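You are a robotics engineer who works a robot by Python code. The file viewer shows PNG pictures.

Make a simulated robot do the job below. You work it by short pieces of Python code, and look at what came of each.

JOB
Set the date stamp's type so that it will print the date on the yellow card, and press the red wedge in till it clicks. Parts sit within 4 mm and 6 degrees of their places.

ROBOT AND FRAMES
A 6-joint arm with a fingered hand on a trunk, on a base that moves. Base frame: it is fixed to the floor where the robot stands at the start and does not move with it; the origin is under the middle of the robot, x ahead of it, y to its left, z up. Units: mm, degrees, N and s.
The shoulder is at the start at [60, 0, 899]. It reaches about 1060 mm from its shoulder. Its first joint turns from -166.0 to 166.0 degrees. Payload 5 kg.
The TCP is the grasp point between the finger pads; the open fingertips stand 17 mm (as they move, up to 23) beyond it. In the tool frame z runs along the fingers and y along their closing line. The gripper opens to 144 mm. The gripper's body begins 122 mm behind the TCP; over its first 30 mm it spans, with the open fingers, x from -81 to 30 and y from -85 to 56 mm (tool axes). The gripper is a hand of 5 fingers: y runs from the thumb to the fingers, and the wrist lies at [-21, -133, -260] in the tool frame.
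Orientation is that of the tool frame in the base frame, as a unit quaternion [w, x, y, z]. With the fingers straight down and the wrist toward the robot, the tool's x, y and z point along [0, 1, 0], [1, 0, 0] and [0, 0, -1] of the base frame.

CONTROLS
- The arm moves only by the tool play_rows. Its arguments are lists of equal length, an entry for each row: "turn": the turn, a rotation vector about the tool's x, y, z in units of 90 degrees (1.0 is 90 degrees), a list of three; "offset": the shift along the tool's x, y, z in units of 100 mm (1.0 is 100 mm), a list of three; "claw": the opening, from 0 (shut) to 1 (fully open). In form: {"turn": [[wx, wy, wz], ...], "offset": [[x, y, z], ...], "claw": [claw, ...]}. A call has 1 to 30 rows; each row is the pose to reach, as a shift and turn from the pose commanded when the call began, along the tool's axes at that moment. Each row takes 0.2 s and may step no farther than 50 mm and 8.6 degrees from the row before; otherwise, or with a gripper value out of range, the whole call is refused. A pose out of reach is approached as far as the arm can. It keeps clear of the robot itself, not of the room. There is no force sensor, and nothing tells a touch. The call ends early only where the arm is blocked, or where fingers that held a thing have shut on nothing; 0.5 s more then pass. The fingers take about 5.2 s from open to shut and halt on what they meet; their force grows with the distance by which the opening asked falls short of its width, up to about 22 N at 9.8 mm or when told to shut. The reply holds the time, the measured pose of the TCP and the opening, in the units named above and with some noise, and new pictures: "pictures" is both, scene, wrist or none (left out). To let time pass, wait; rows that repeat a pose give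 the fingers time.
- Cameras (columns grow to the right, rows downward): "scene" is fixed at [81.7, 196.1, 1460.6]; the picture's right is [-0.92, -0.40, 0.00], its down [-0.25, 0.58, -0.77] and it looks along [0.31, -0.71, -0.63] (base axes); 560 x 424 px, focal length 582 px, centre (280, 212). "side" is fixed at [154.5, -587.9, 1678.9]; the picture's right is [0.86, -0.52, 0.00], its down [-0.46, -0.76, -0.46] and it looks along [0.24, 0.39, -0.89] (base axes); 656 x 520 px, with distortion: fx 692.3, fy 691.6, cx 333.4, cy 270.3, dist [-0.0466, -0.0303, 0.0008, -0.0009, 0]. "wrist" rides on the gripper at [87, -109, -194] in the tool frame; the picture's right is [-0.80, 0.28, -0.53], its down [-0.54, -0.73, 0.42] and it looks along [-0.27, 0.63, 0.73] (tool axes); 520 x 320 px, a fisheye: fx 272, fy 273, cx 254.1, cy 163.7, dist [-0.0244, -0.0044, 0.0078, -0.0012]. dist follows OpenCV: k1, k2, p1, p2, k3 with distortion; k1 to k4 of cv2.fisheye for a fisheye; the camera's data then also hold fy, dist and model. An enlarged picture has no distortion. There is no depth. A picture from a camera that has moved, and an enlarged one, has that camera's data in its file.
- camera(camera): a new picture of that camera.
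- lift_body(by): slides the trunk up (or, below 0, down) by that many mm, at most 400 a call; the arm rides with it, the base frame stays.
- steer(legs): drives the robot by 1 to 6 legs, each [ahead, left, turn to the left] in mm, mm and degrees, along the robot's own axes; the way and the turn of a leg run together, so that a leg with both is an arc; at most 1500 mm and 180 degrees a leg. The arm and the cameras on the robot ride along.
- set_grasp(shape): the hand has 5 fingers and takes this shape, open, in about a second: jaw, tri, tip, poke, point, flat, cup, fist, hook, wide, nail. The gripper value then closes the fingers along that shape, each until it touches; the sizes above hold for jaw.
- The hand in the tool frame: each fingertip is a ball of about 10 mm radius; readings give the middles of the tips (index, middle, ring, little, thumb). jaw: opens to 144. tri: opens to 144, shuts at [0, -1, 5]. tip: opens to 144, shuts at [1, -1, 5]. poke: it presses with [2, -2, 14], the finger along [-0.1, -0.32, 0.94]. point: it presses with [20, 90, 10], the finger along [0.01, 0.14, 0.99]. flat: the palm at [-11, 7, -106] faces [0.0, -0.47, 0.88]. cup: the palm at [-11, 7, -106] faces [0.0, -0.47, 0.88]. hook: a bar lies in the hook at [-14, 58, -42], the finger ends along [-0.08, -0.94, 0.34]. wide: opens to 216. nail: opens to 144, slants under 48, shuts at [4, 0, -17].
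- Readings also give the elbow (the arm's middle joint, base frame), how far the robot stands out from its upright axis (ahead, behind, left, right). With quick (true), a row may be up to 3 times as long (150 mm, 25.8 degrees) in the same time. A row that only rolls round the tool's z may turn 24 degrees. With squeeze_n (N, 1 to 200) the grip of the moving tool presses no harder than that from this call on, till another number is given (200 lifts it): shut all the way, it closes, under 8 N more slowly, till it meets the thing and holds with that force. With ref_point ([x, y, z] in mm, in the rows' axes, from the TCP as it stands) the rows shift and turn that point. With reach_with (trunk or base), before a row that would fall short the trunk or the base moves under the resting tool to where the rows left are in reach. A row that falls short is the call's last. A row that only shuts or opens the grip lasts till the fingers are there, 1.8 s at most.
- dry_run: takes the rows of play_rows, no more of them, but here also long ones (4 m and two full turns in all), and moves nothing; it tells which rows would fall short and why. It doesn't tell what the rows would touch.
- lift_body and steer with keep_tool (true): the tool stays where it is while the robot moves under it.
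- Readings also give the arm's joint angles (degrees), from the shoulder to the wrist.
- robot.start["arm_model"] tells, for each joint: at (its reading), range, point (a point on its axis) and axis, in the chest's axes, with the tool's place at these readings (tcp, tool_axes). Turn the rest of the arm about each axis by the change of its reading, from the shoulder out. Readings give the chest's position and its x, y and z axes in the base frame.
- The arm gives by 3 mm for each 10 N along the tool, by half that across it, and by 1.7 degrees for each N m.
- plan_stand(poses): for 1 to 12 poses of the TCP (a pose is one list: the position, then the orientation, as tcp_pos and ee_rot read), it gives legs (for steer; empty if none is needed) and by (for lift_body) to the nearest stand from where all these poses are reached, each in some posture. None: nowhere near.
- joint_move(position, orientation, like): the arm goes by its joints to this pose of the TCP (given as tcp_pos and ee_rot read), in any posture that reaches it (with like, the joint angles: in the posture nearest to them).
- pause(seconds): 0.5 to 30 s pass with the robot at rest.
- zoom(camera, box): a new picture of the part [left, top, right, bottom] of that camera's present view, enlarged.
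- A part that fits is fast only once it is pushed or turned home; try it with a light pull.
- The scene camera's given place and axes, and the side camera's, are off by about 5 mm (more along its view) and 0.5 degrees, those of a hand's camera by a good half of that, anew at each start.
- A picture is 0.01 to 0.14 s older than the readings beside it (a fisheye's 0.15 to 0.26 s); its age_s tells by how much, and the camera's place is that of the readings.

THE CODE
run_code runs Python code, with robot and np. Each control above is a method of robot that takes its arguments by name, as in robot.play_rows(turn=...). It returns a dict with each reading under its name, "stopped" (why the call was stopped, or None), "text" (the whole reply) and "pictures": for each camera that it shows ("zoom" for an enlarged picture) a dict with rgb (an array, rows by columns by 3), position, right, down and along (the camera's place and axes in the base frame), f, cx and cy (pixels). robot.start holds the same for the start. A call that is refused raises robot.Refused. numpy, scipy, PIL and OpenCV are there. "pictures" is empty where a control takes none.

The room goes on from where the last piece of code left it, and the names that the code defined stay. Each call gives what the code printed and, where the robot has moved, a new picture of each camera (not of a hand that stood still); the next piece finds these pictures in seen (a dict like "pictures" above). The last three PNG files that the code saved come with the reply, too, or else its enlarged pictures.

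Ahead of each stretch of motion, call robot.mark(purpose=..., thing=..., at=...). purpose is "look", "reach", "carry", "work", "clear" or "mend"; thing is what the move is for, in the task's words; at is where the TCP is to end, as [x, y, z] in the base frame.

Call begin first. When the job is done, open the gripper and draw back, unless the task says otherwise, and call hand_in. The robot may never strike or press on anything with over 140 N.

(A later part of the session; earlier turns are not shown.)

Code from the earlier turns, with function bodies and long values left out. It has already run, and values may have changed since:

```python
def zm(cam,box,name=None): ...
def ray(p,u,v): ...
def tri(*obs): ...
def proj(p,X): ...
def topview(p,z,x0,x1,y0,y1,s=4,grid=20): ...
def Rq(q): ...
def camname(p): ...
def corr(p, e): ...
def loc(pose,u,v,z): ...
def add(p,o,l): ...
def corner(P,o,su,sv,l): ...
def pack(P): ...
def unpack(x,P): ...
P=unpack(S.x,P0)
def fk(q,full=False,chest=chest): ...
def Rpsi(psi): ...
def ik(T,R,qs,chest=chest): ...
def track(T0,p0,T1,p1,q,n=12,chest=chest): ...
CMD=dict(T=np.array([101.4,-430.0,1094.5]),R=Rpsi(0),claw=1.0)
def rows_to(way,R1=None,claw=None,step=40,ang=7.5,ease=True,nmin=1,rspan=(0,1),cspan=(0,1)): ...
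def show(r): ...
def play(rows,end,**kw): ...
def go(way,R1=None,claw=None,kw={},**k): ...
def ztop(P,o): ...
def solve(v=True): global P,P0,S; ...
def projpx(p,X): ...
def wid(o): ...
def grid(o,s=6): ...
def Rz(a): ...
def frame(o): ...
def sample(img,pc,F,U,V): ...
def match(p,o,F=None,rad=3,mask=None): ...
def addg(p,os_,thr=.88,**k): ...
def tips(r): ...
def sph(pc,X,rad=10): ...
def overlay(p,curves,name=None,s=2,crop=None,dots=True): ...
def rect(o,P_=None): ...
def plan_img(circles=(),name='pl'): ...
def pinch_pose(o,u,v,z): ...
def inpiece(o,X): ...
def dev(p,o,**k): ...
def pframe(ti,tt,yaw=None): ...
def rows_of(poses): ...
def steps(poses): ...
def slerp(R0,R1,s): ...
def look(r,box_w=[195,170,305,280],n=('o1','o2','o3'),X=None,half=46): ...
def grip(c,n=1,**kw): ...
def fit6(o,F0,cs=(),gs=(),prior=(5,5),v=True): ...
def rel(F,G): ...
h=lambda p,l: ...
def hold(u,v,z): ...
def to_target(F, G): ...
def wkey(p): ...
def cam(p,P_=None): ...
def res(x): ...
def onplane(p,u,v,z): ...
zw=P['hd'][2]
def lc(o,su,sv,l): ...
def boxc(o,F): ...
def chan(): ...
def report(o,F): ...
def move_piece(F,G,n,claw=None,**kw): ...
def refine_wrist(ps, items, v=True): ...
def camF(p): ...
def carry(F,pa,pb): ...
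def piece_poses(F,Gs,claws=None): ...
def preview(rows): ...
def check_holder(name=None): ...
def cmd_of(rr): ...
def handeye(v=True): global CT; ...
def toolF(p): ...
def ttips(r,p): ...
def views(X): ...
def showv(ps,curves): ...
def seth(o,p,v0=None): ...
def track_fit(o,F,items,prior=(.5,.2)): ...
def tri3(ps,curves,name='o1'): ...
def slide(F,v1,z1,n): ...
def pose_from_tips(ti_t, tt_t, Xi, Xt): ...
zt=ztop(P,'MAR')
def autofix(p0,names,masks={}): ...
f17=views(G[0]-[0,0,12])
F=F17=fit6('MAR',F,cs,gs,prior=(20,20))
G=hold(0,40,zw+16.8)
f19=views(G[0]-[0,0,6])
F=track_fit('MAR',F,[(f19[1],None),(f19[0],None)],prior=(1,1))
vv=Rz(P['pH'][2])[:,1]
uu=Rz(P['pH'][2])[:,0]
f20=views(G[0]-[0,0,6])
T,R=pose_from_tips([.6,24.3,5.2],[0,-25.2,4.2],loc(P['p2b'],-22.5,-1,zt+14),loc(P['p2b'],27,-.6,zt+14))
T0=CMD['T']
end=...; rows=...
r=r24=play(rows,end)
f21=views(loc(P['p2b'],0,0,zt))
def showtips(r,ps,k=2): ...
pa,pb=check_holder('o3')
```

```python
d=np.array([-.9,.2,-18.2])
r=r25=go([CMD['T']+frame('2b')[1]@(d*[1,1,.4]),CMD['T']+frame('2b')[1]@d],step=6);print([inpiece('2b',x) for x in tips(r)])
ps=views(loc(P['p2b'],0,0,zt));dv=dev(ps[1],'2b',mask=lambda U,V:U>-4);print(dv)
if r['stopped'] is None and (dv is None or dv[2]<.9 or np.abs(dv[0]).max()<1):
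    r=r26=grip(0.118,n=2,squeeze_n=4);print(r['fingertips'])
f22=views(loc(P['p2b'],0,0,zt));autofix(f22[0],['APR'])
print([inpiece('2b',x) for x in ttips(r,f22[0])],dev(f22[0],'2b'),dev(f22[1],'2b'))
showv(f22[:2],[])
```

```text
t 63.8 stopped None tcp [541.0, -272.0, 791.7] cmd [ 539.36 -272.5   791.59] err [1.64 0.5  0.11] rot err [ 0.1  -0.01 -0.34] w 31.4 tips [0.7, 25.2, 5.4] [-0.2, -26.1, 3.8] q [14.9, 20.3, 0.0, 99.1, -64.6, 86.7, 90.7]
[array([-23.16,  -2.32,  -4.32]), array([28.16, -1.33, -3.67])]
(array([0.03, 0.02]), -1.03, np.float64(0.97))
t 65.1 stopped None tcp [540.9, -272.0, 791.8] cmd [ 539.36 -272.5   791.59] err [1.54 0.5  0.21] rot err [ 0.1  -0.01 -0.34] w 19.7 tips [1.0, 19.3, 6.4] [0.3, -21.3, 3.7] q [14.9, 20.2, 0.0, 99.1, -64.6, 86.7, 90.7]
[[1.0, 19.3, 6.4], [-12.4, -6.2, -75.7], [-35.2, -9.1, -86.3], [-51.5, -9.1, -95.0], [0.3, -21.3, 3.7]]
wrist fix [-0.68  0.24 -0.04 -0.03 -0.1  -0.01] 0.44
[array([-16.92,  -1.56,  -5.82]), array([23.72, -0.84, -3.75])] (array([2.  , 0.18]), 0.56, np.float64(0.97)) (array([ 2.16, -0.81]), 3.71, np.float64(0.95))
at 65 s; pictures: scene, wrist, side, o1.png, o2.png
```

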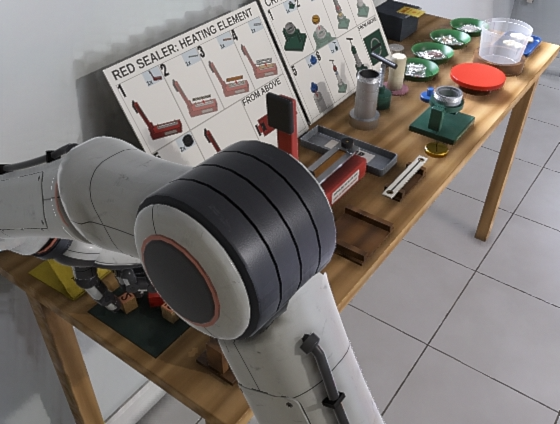

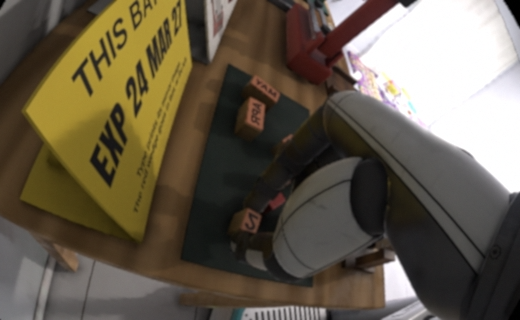

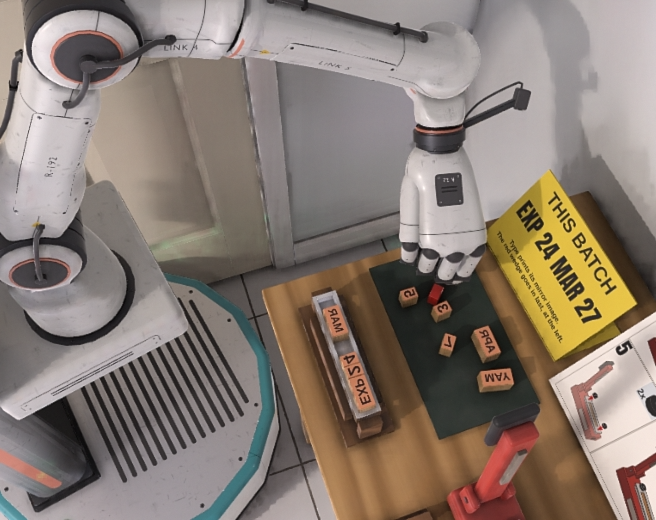

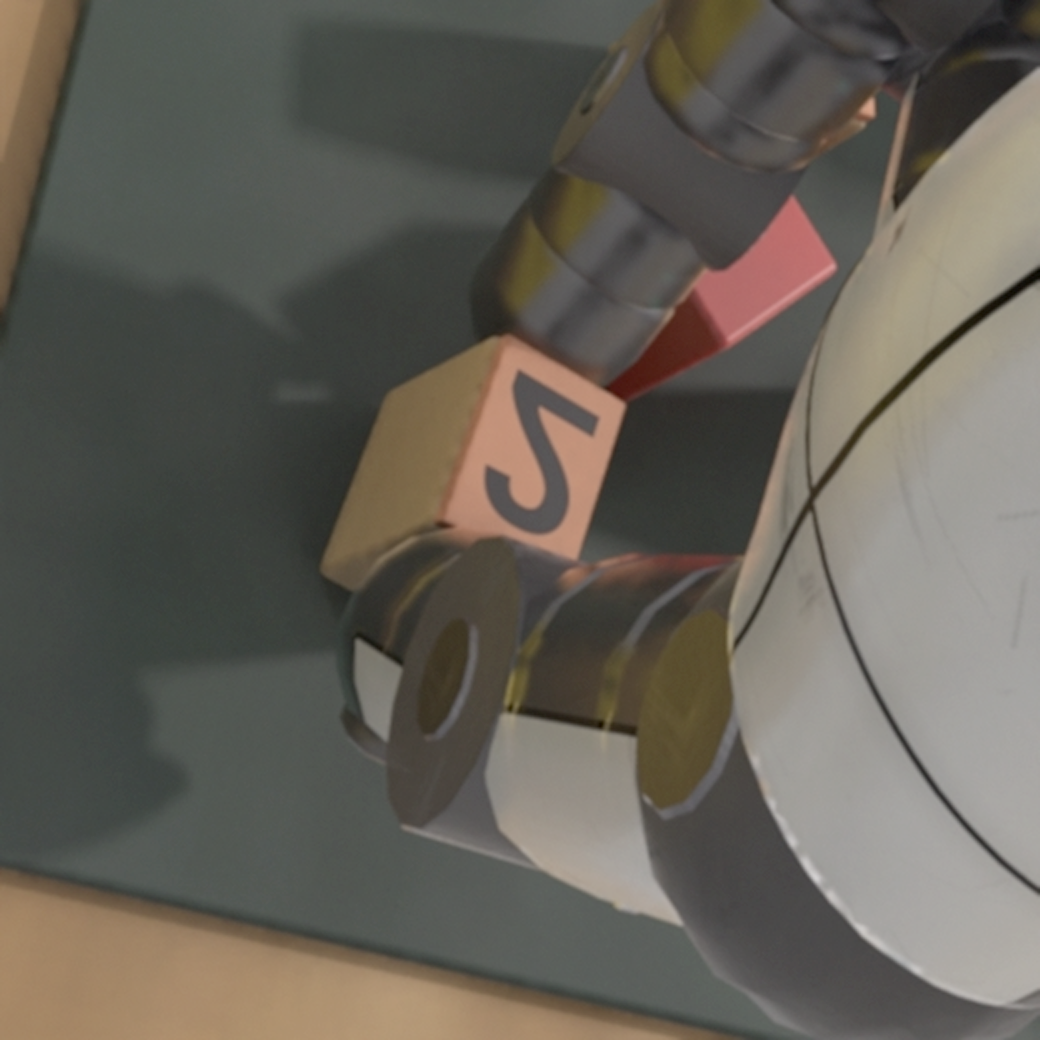

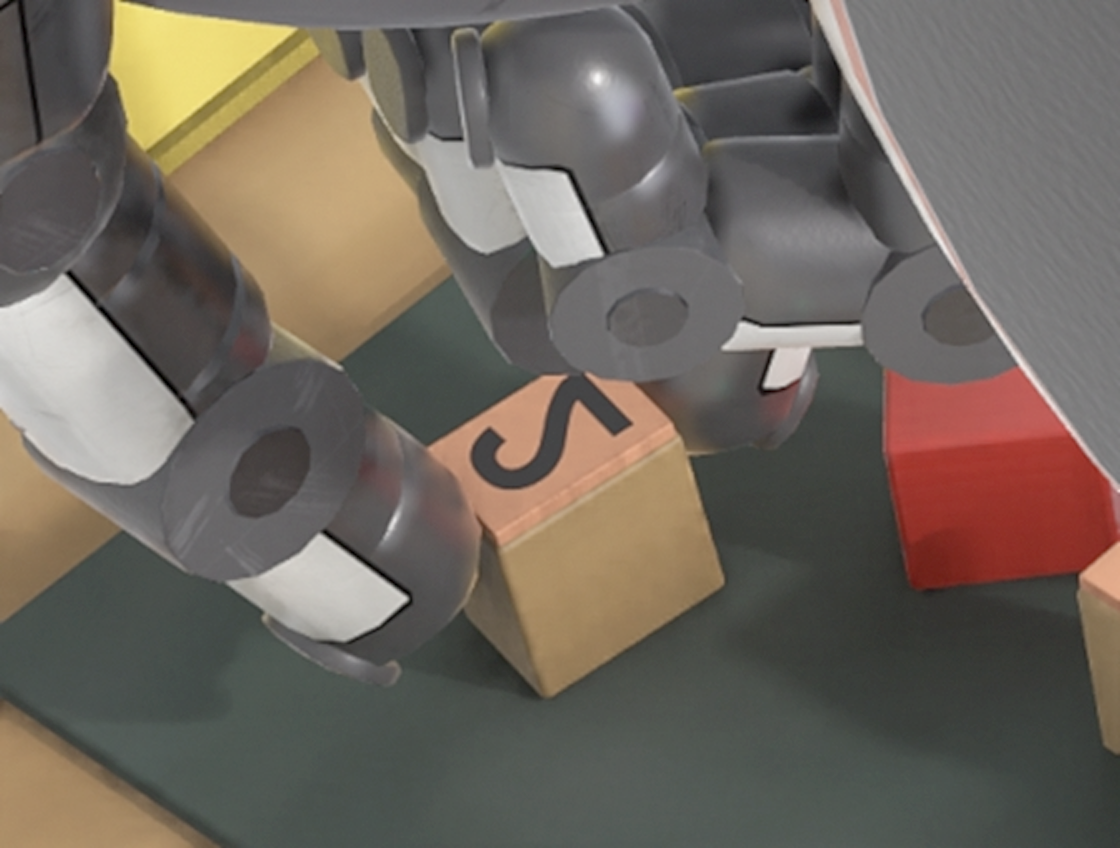

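```python
cs=h(f22[0],[(-1,-1,1,510,335),(-1,1,1,628,402),(1,-1,1,447,522),(1,-1,0,319,572),(-1,-1,0,388,391)])+h(f22[1],[(1,1,1,497,533),(-1,1,1,674,425),(1,1,0,547,701),(-1,1,0,726,584)])
F=fit6('2b',frame('2b'),cs,prior=(20,20));print(rel(F,frame('2b')),[rel((x,np.eye(3)),F)[0] for x in ttips(r26,f22[0])])
G=hold(0,76,zw+25.9+6)
T,R=to_target(F,G);T0=CMD['T']
rows,end=rows_to([T0+[0,0,30],T0*.5+T*.5+[0,5,52],T+[10,4,20],T],R,step=22,rspan=(.1,.88))
print(len(rows['claw']),robot.dry_run(**rows)['text'])
robot.mark(purpose='carry',thing='second type 2',at=(T-34*vv-[0,0,16]).tolist())
r=r27=play(rows,end);print(r['fingertips'])
f23=views(G[0]-[0,0,12]);autofix(f23[0],['EXP','4_h','2a_h','MAR_h']);showv(f23,chan())
```

```text
fit rms 0.4 sd [0.21 0.23 0.28 0.75 0.55 0.76]
(array([ 2.73, -0.13,  1.09]), array([-0.21,  2.98,  1.88])) [array([-19.3 ,  -0.76,  -7.93]), array([21.18, -1.39, -3.75])]
18 every row is in reach
fingertips at the last pose, as now bent (base frame): [[335.0, -244.0, 853.0], [360.0, -237.0, 935.0], [368.0, -216.0, 947.0], [372.0, -199.0, 955.0], [374.0, -253.0, 856.0]]
t 69.1 stopped None tcp [353.6, -247.5, 860.1] cmd [ 352.35 -248.22  858.78] err [1.25 0.72 1.32] rot err [-0.16 -0.19  0.13] w 20.0 tips [1.0, 19.3, 6.4] [0.3, -21.3, 3.7] q [31.8, 9.6, 0.0, 102.3, -55.4, 127.7, 117.6]
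[[1.0, 19.3, 6.4], [-11.7, -5.0, -78.3], [-35.6, -8.1, -87.2], [-51.9, -9.1, -96.6], [0.3, -21.3, 3.7]]
wrist fix [ 1.6   0.02 -2.68  0.02  0.05 -0.09] 0.92
at 69 s; pictures: scene, wrist, side, o1.png, o2.png, o3.png
```

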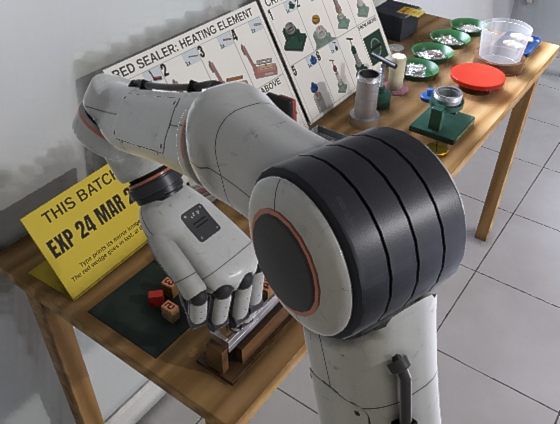

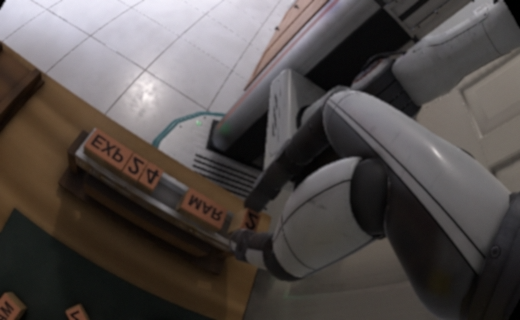

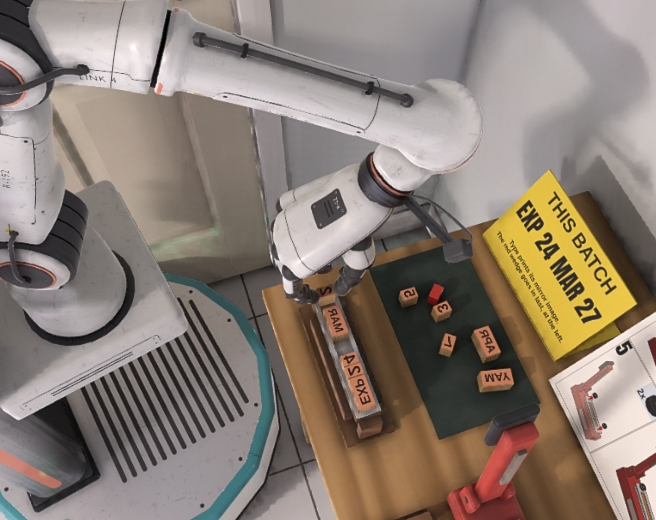

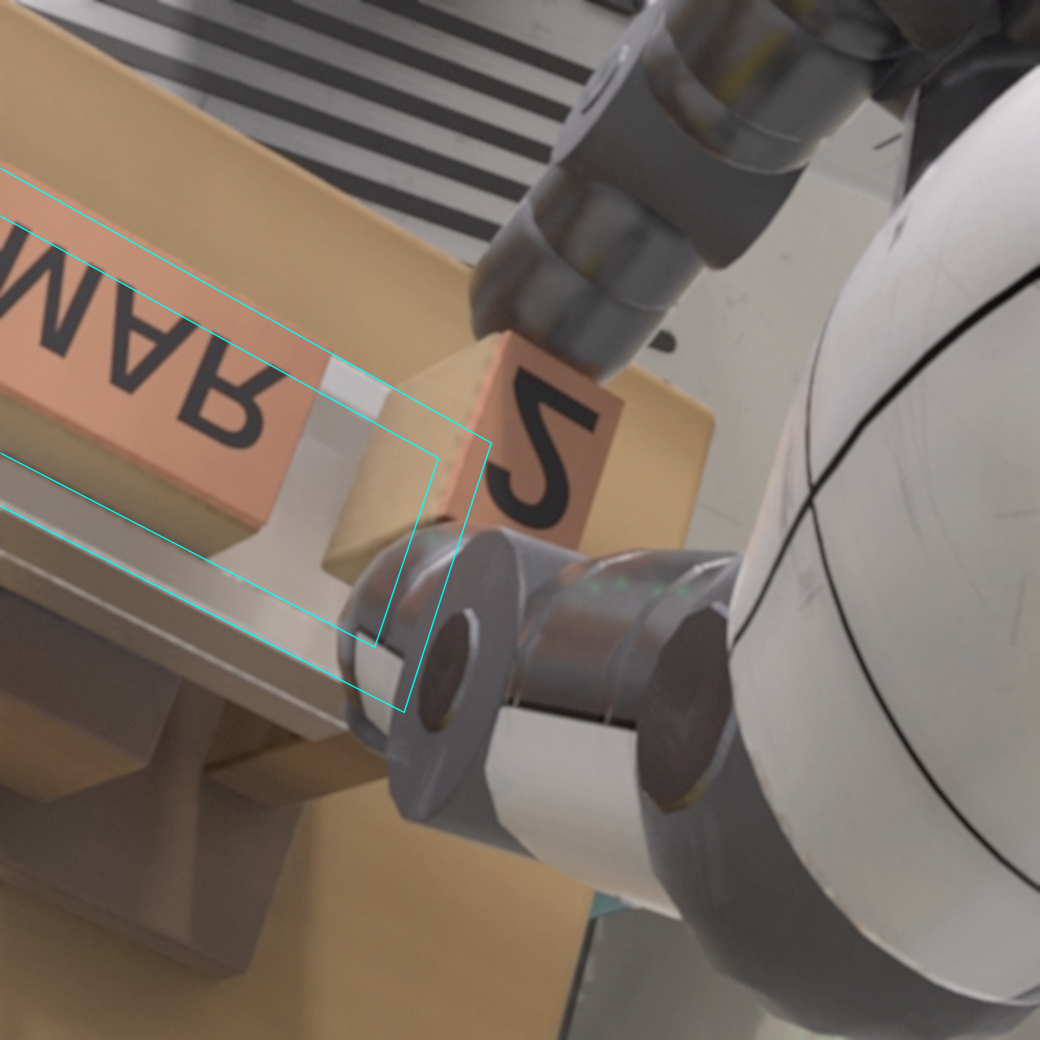

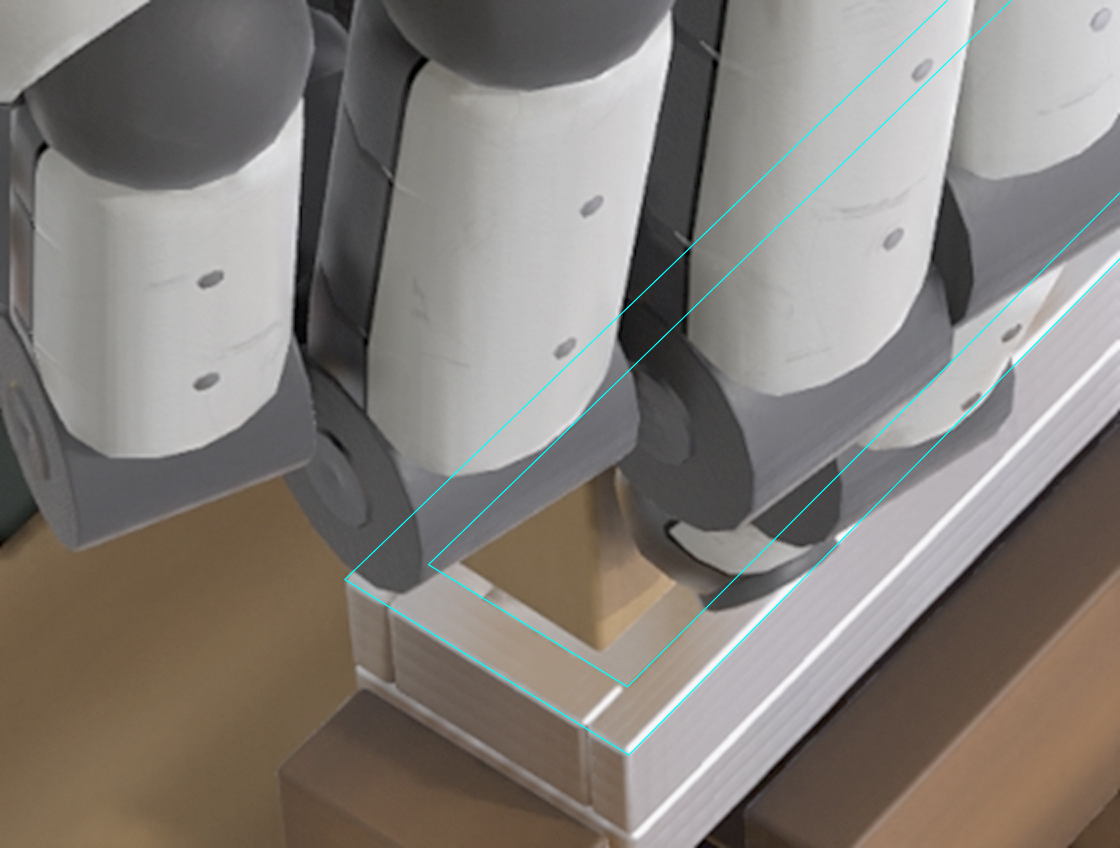

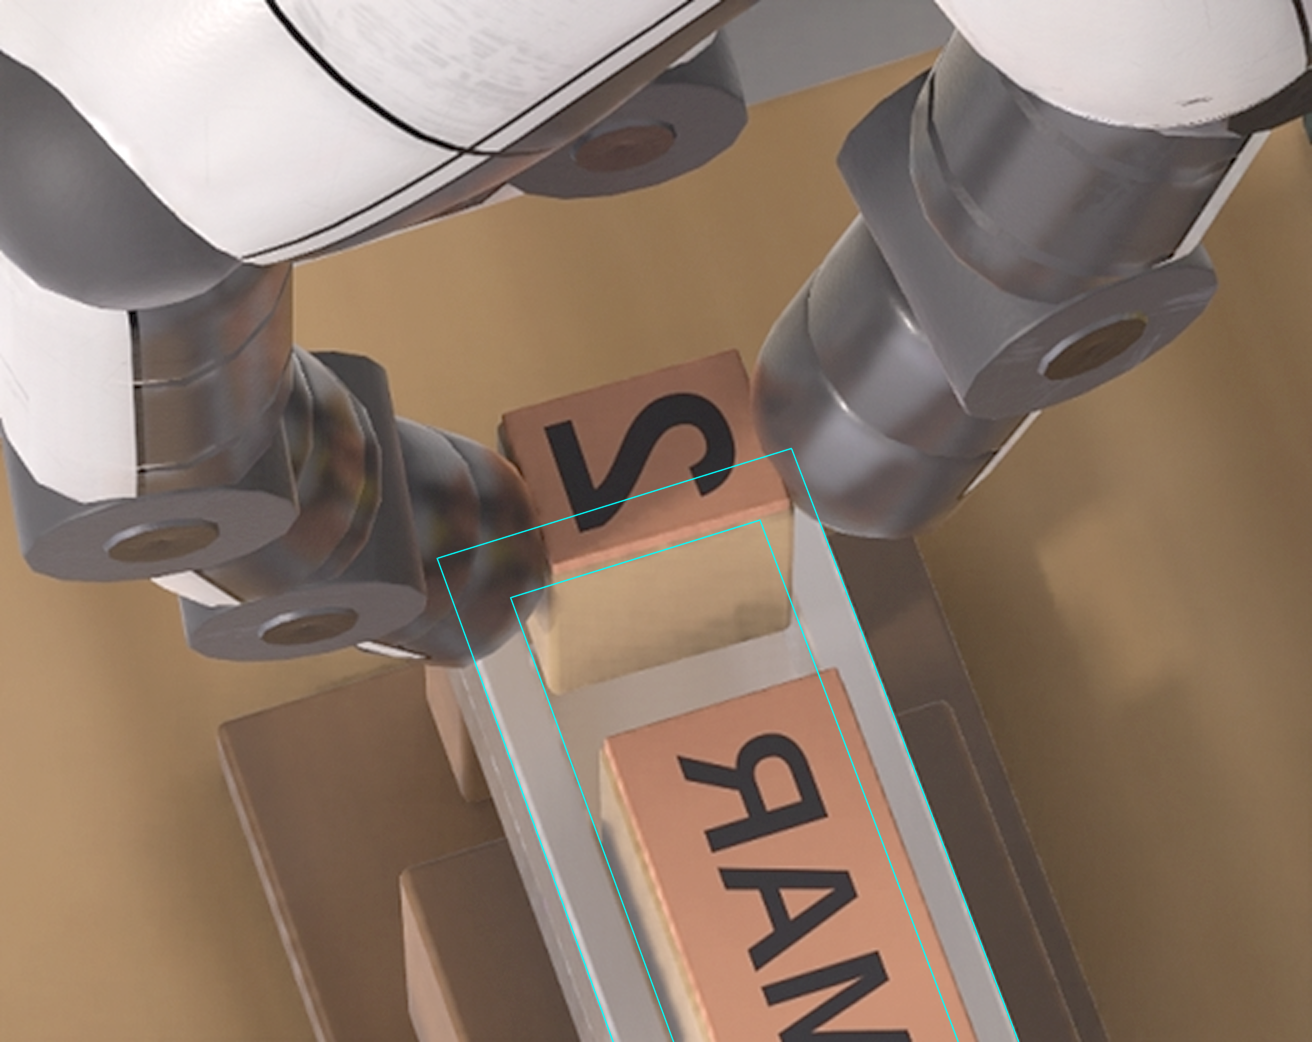

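```python
cs=h(f23[0],[(-1,-1,1,511,330),(-1,1,1,625,399),(1,-1,1,449,517),(1,-1,0,320,569)])
cf=h(f23[1],[(-1,1,0,598,652)])+h(f23[2],[(-1,1,1,503,414),(1,1,1,738,349),(1,-1,1,794,498),(-1,-1,1,555,564),(-1,-1,0,557,697),(1,-1,0,793,628)])
F=fit6('2b',G,cf,prior=(20,20));report('2b',F)
F=fit6('2b',G,cs+cf,prior=(20,20));report('2b',F)
gs=[]
for p,m in((f23[2],None),(f23[0],lambda U,V:U<7)):
    L,UV,c=match(p,'2b',F,mask=m);print(c);gs.append((p,L,UV))
F=F23=fit6('2b',F,cs+cf,gs,prior=(20,20));report('2b',F)
print([rel((x,np.eye(3)),F)[0] for x in ttips(r27,f23[0])])
def move_piece(F,G,ss=(.25,.6,.88,.98,1),**kw):
    return play(*rows_of(piece_poses(F,[(F[0]+(G[0]-F[0])*s,slerp(F[1],G[1],s)) for s in ss])),**kw)
G=hold(0,72,zw+25.9+2)
r=r28=move_piece(F,G);print(r['fingertips'])
f24=views(G[0]-[0,0,12]);autofix(f24[0],['EXP','4_h','2a_h','MAR_h'])
F=carry(F23,f23[0],f24[0]);report('2b',F)
F=track_fit('2b',F,[(f24[2],None),(f24[0],lambda U,V:U<7)],prior=(1,.3));report('2b',F)
tri3(f24,boxc('2b',F)+chan())
```

```text
fit rms 0.74 sd [0.16 0.19 0.33 0.59 0.48 0.5 ]
top [-0.48 77.08 32.88] [ 0.06  0.1  -1.74]
bottom corners [[10.69, 84.72, 6.97], [10.21, 68.83, 6.95], [-11.74, 69.5, 6.99], [-11.26, 85.39, 7.01]]
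fit rms 1.52 sd [0.14 0.17 0.28 0.55 0.46 0.47]
top [-0.56 77.22 33.19] [-0.17  0.09 -1.66]
bottom corners [[10.61, 84.77, 7.25], [10.14, 68.88, 7.3], [-11.81, 69.52, 7.33], [-11.34, 85.41, 7.28]]
0.9631187991210978
0.9702723162998586
fit rms 1.55 sd [0.07 0.11 0.25 0.44 0.36 0.32]
top [-1.03 77.14 33.12] [-0.   -0.97 -1.61]
bottom corners [[10.6, 84.78, 7.41], [10.16, 68.88, 7.41], [-11.79, 69.5, 7.04], [-11.34, 85.39, 7.04]]
[array([-18.29,   0.05,  -5.22]), array([22.28,  0.22, -2.  ])]
t 70.7 stopped None tcp [354.0, -253.8, 853.9] cmd [ 352.28 -253.48  853.57] err [ 1.72 -0.32  0.33] rot err [-0.12  0.24  0.03] w 20.0 tips [1.0, 19.3, 6.4] [1.1, -21.4, 3.2] q [31.5, 10.7, 0.0, 102.0, -56.4, 127.1, 117.1]
[[1.0, 19.3, 6.4], [-11.7, -5.0, -78.3], [-35.6, -8.1, -87.2], [-51.9, -9.1, -96.6], [1.1, -21.4, 3.2]]
wrist fix [-0.29  0.41 -0.68 -0.02 -0.04 -0.14] 0.38
top [ 0.29 70.79 25.35] [-0.56 -0.05  0.16]
bottom corners [[11.28, 78.52, -0.61], [11.32, 62.62, -0.46], [-10.64, 62.56, -0.48], [-10.68, 78.46, -0.63]]
side 0.97 wrist 0.98 fit rms 0.48 sd [0.13 0.21 0.52 0.29 0.29 0.24]
top [ 1.14 71.34 26.95] [-0.56  0.05 -0.11]
bottom corners [[12.11, 79.01, 0.97], [12.08, 63.11, 1.12], [-9.88, 63.15, 1.14], [-9.85, 79.05, 0.98]]
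at 71 s; pictures: scene, wrist, side, o1.png
```

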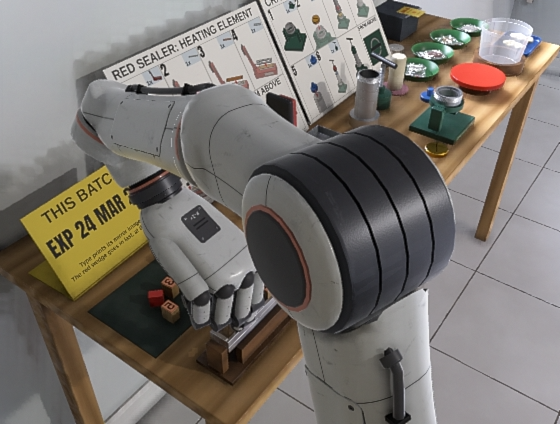

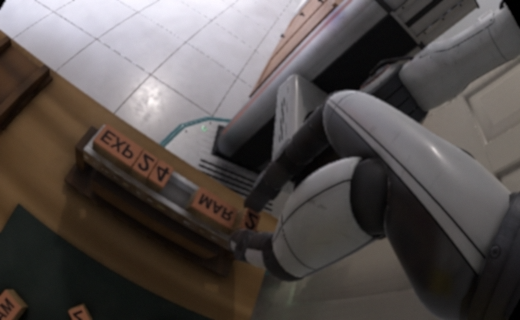

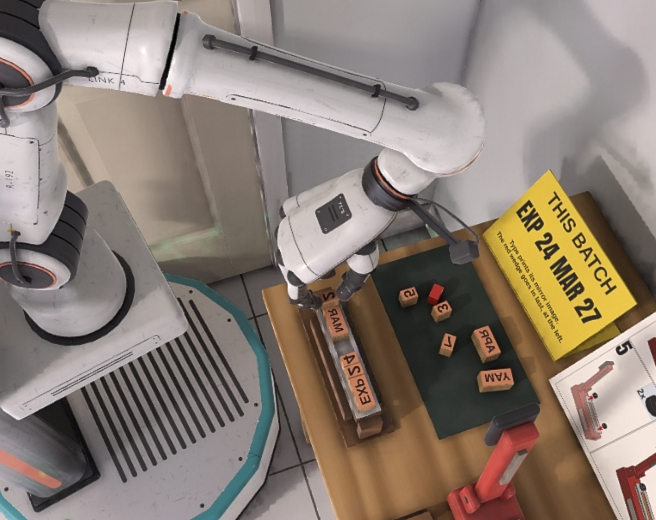

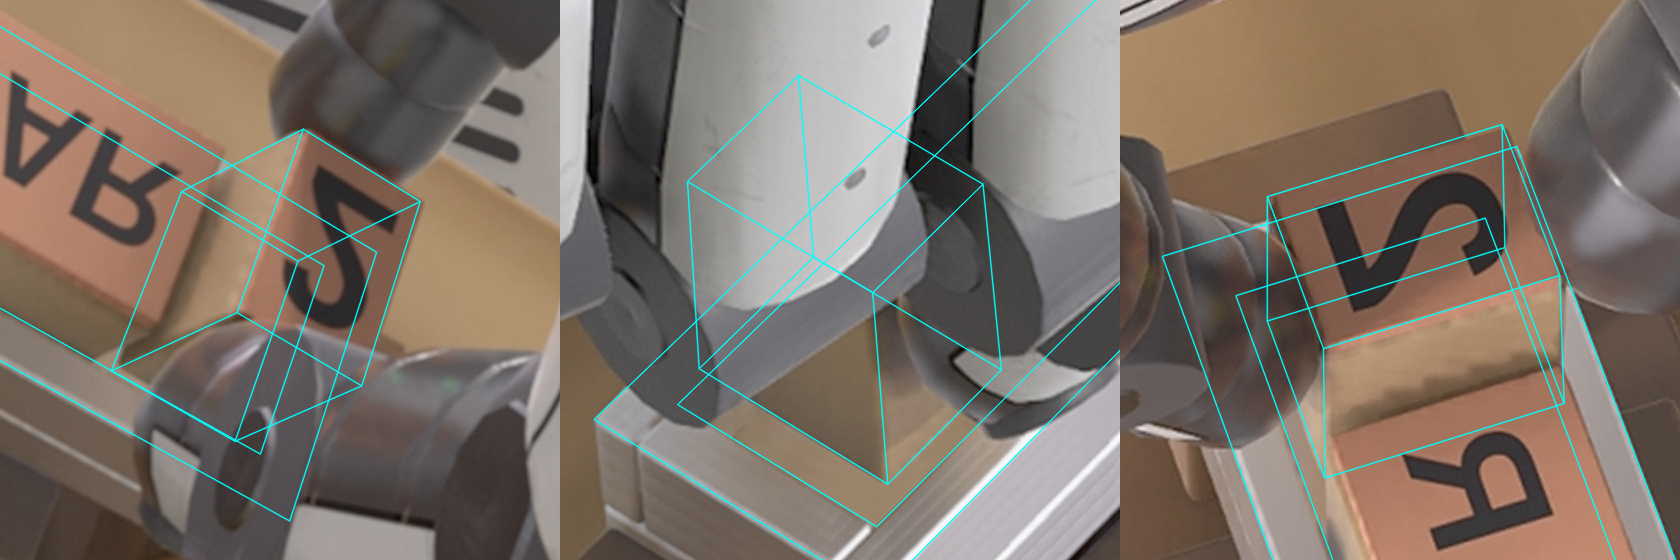

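```python
r=r29=play(*rows_of(piece_poses(F,[hold(0,71.8,zw+z) for z in(27.0,26.5,25,22.3,19.5,17.5,17.0)])));print(r['fingertips'])
G=hold(0,71.8,zw+17)
f25=views(G[0]-[0,0,6]);autofix(f25[0],['EXP','4_h','2a_h','MAR_h'],{'MAR_h':lambda U,V:V<14})
F=carry(F,f24[0],f25[0]);report('2b',F)
F=track_fit('2b',F,[(f25[2],None),(f25[0],lambda U,V:U<7)],prior=(1,.5));report('2b',F)
tri3(f25,boxc('2b',F)+chan())
```

```text
t 72.5 stopped None tcp [351.8, -252.6, 844.0] cmd [ 351.27 -252.79  843.61] err [0.53 0.19 0.39] rot err [-0.    0.05 -0.12] w 20.0 tips [1.0, 19.3, 6.4] [1.1, -21.4, 3.2] q [32.0, 11.0, 0.0, 103.1, -54.8, 125.0, 117.8]
[[1.0, 19.3, 6.4], [-11.7, -5.0, -78.3], [-35.6, -8.1, -87.2], [-51.9, -9.1, -96.6], [1.1, -21.4, 3.2]]
wrist fix [-0.27  0.28 -0.74  0.   -0.04 -0.12] 0.34
top [-0.47 71.39 16.89] [ 0.16 -0.16 -0.11]
bottom corners [[10.6, 79.39, -8.96], [10.57, 63.49, -9.0], [-11.39, 63.54, -9.06], [-11.36, 79.44, -9.02]]
side 0.97 wrist 0.98 fit rms 0.16 sd [0.12 0.21 0.52 0.48 0.47 0.32]
top [-0.83 71.7  16.79] [ 0.14 -0.17 -0.06]
bottom corners [[10.24, 79.7, -9.05], [10.22, 63.8, -9.09], [-11.74, 63.82, -9.16], [-11.72, 79.72, -9.12]]
at 73 s; pictures: scene, wrist, side, o1.png
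```

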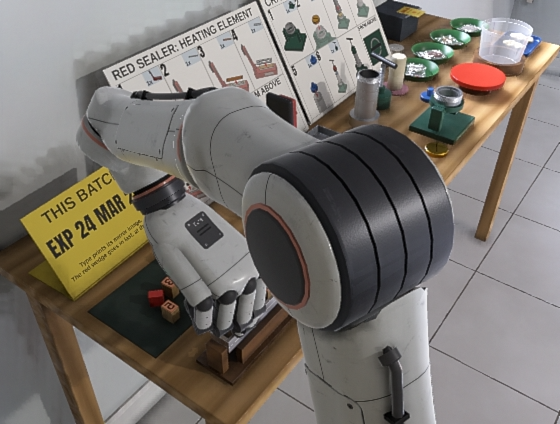

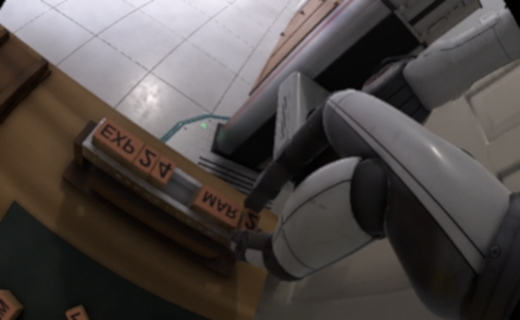

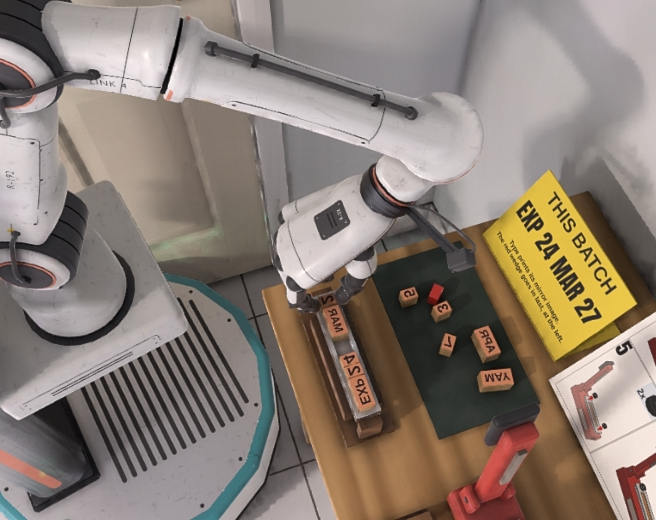

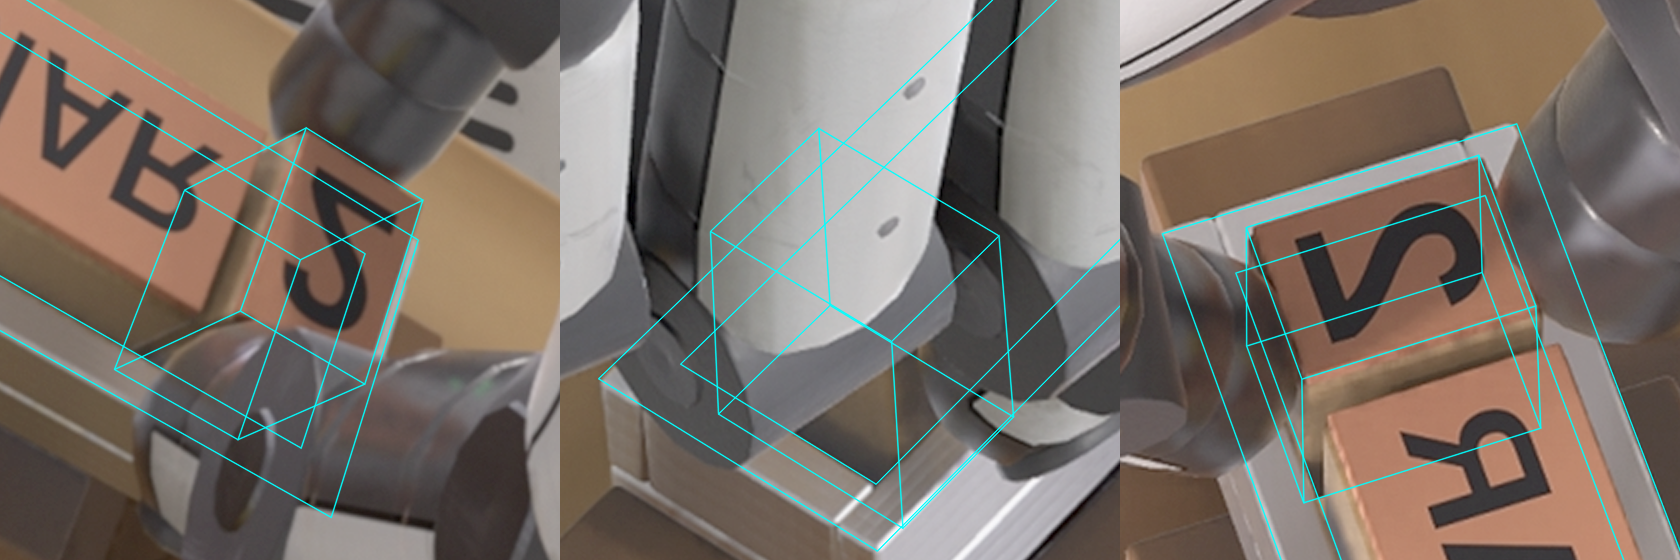

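```python
F=(F[0]+0.3*uu,F[1])
r=r30=slide(F,41.6,16.5,10);print(r['fingertips'])
G=hold(0,41.6,zw+16.5)
f26=views(G[0]-[0,0,6]-12*vv);pa,pb=check_holder();seth('2a_h',pb);seth('4_h',pb);seth('MAR_h',f26[2],12.8)
autofix(f26[0],['EXP','4_h','2a_h','MAR_h'],{'MAR_h':lambda U,V:V<14})
F=track_fit('2b',G,[(f26[2],None),(f26[0],lambda U,V:U<7)],prior=(1,.5));report('2b',F)
tri3(f26,boxc('2b',F)+chan())
```

```text
t 75.0 stopped None tcp [346.2, -282.5, 843.7] cmd [ 345.5  -282.33  843.33] err [ 0.7  -0.17  0.37] rot err [ 0.16 -0.25  0.11] w 20.0 tips [1.0, 19.3, 6.4] [1.1, -21.4, 3.2] q [35.2, 12.6, 0.0, 100.9, -56.5, 124.8, 114.8]
[[1.0, 19.3, 6.4], [-11.7, -5.0, -78.3], [-35.6, -8.1, -87.2], [-51.9, -9.1, -96.6], [1.1, -21.4, 3.2]]
EXP (array([-0.04, -0.47]), 0.27, np.float64(1.0))
2a_h [ -0.45 -32.43  14.61] [ 0.    0.   -0.22] 1.0
4_h [ -0.65 -16.85  14.61] [0.   0.   0.67] 1.0
MAR_h [-0.99 12.12 14.61] [ 0.    0.   -0.28] 0.99
wrist fix [ 0.18  0.01  0.72 -0.    0.13 -0.1 ] 1.03
side 0.98 wrist 0.98 fit rms 0.18 sd [0.12 0.2  0.53 0.48 0.47 0.32]
top [-1.22 41.68 16.59] [ 0.07 -0.06  0.13]
bottom corners [[9.77, 49.69, -9.29], [9.8, 33.79, -9.31], [-12.16, 33.74, -9.33], [-12.19, 49.64, -9.31]]
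at 75 s; pictures: scene, wrist, side, o1.png
```

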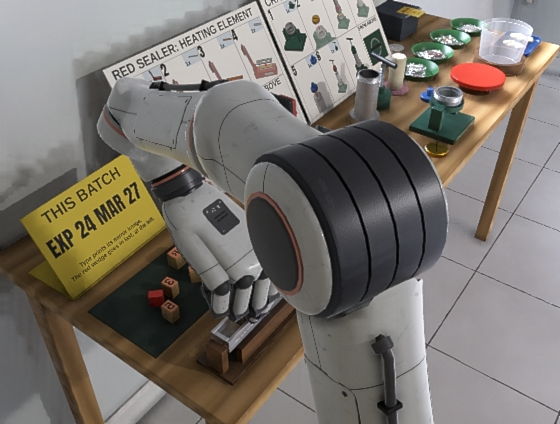

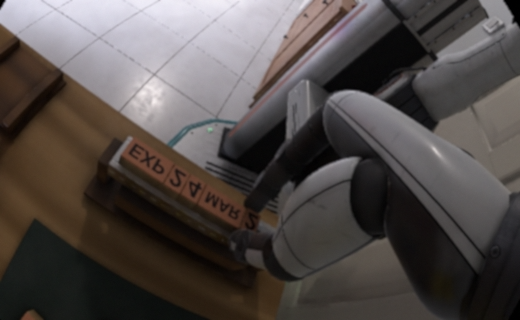

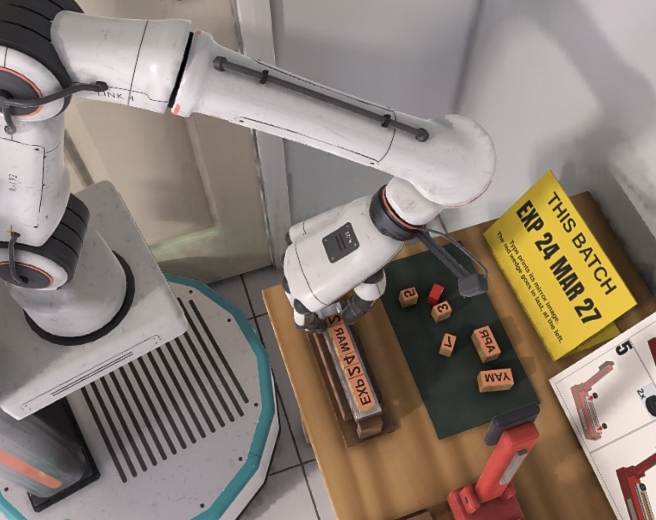

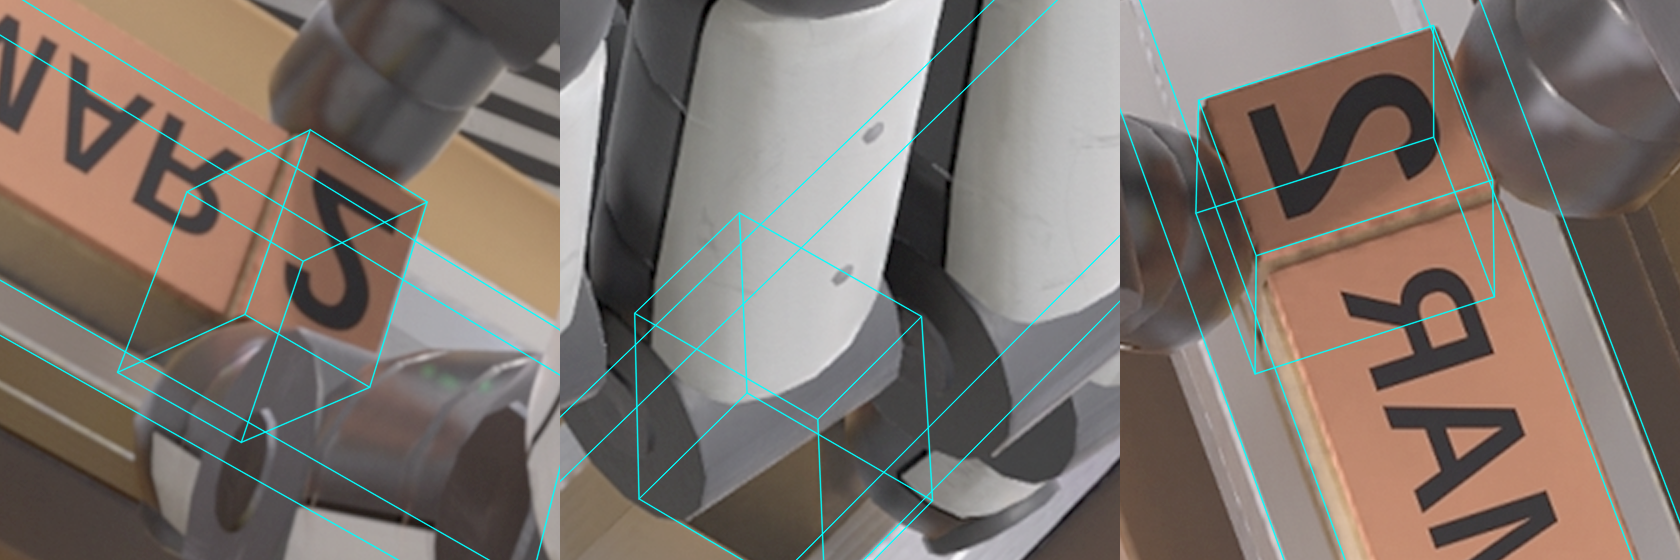

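```python
robot.mark(purpose='clear',thing='second type 2',at=(CMD['T']+[0,0,30]).tolist())
r=r31=grip(0.23);print(r['fingertips'])
assert r['fingertips'][0][1]>22 and r['fingertips'][4][1]<-24
T,R=pose_from_tips([.6,25,5.5],[0,-26,4.0],loc(P['p7'],24.3,0,zt+14),loc(P['p7'],-26.7,0,zt+14))
T0=CMD['T']
rows,end=rows_to([T0+[0,0,24],T0*.5+T*.5+[0,0,40],T+[-8,5,16],T],R,0.2,step=22,rspan=(.12,.9),cspan=(.85,.9))
print(len(rows['claw']),robot.dry_run(**rows)['text'])
robot.mark(purpose='reach',thing='type 7',at=(T-[0,0,19]).tolist())
r=r32=play(rows,end);print(r['fingertips'])
f27=views(loc(P['p7'],0,0,zt))
autofix(f27[0],['APR','7','3','5'],{'7':lambda U,V:U>-3})
print([inpiece('7',x) for x in ttips(r,f27[0])],[inpiece('7',x) for x in tips(r)])
showtips(r,f27)
pa,pb=check_holder('o3');seth('2b_h',pa,41.6)
```

```text
t 76.5 stopped None tcp [346.6, -282.9, 844.1] cmd [ 345.5  -282.33  843.33] err [ 1.1  -0.57  0.77] rot err [ 0.17 -0.09  0.11] w 33.4 tips [0.4, 27.3, 6.2] [-0.2, -27.4, 4.2] q [35.2, 12.7, 0.0, 100.8, -56.6, 124.9, 114.8]
[[0.4, 27.3, 6.2], [-11.9, -5.2, -70.8], [-34.7, -9.9, -79.4], [-52.1, -11.1, -87.7], [-0.2, -27.4, 4.2]]
16 every row is in reach
fingertips at the last pose, as now bent (base frame): [[455.0, -388.0, 805.0], [474.0, -357.0, 881.0], [464.0, -336.0, 889.0], [454.0, -322.0, 898.0], [497.0, -354.0, 806.0]]
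t 80.2 stopped None tcp [476.4, -370.8, 809.5] cmd [ 475.46 -371.37  809.85] err [ 0.94  0.57 -0.35] rot err [-0.37 -0.07  0.28] w 31.5 tips [1.6, 23.9, 5.6] [0.4, -26.6, 4.0] q [27.3, 25.3, 0.0, 89.3, -67.0, 101.8, 91.5]
[[1.6, 23.9, 5.6], [-12.6, -6.0, -66.7], [-36.8, -9.8, -79.0], [-52.1, -11.1, -87.7], [0.4, -26.6, 4.0]]
wrist fix [-1.45 -0.18  0.01  0.04 -0.19 -0.12] 0.58
[array([22.61,  0.78, 13.68]), array([-27.93,   0.41,  13.61])] [array([22.19,  1.06, 13.67]), array([-28.34,   0.71,  13.46])]
EXP (array([-0.04, -0.48]), 0.28, np.float64(1.0))
2b_h [-0.77 41.97 14.61] [0.   0.   0.62] 1.0
at 80 s; pictures: scene, wrist, side, o1.png, o2.png, o3.png
```

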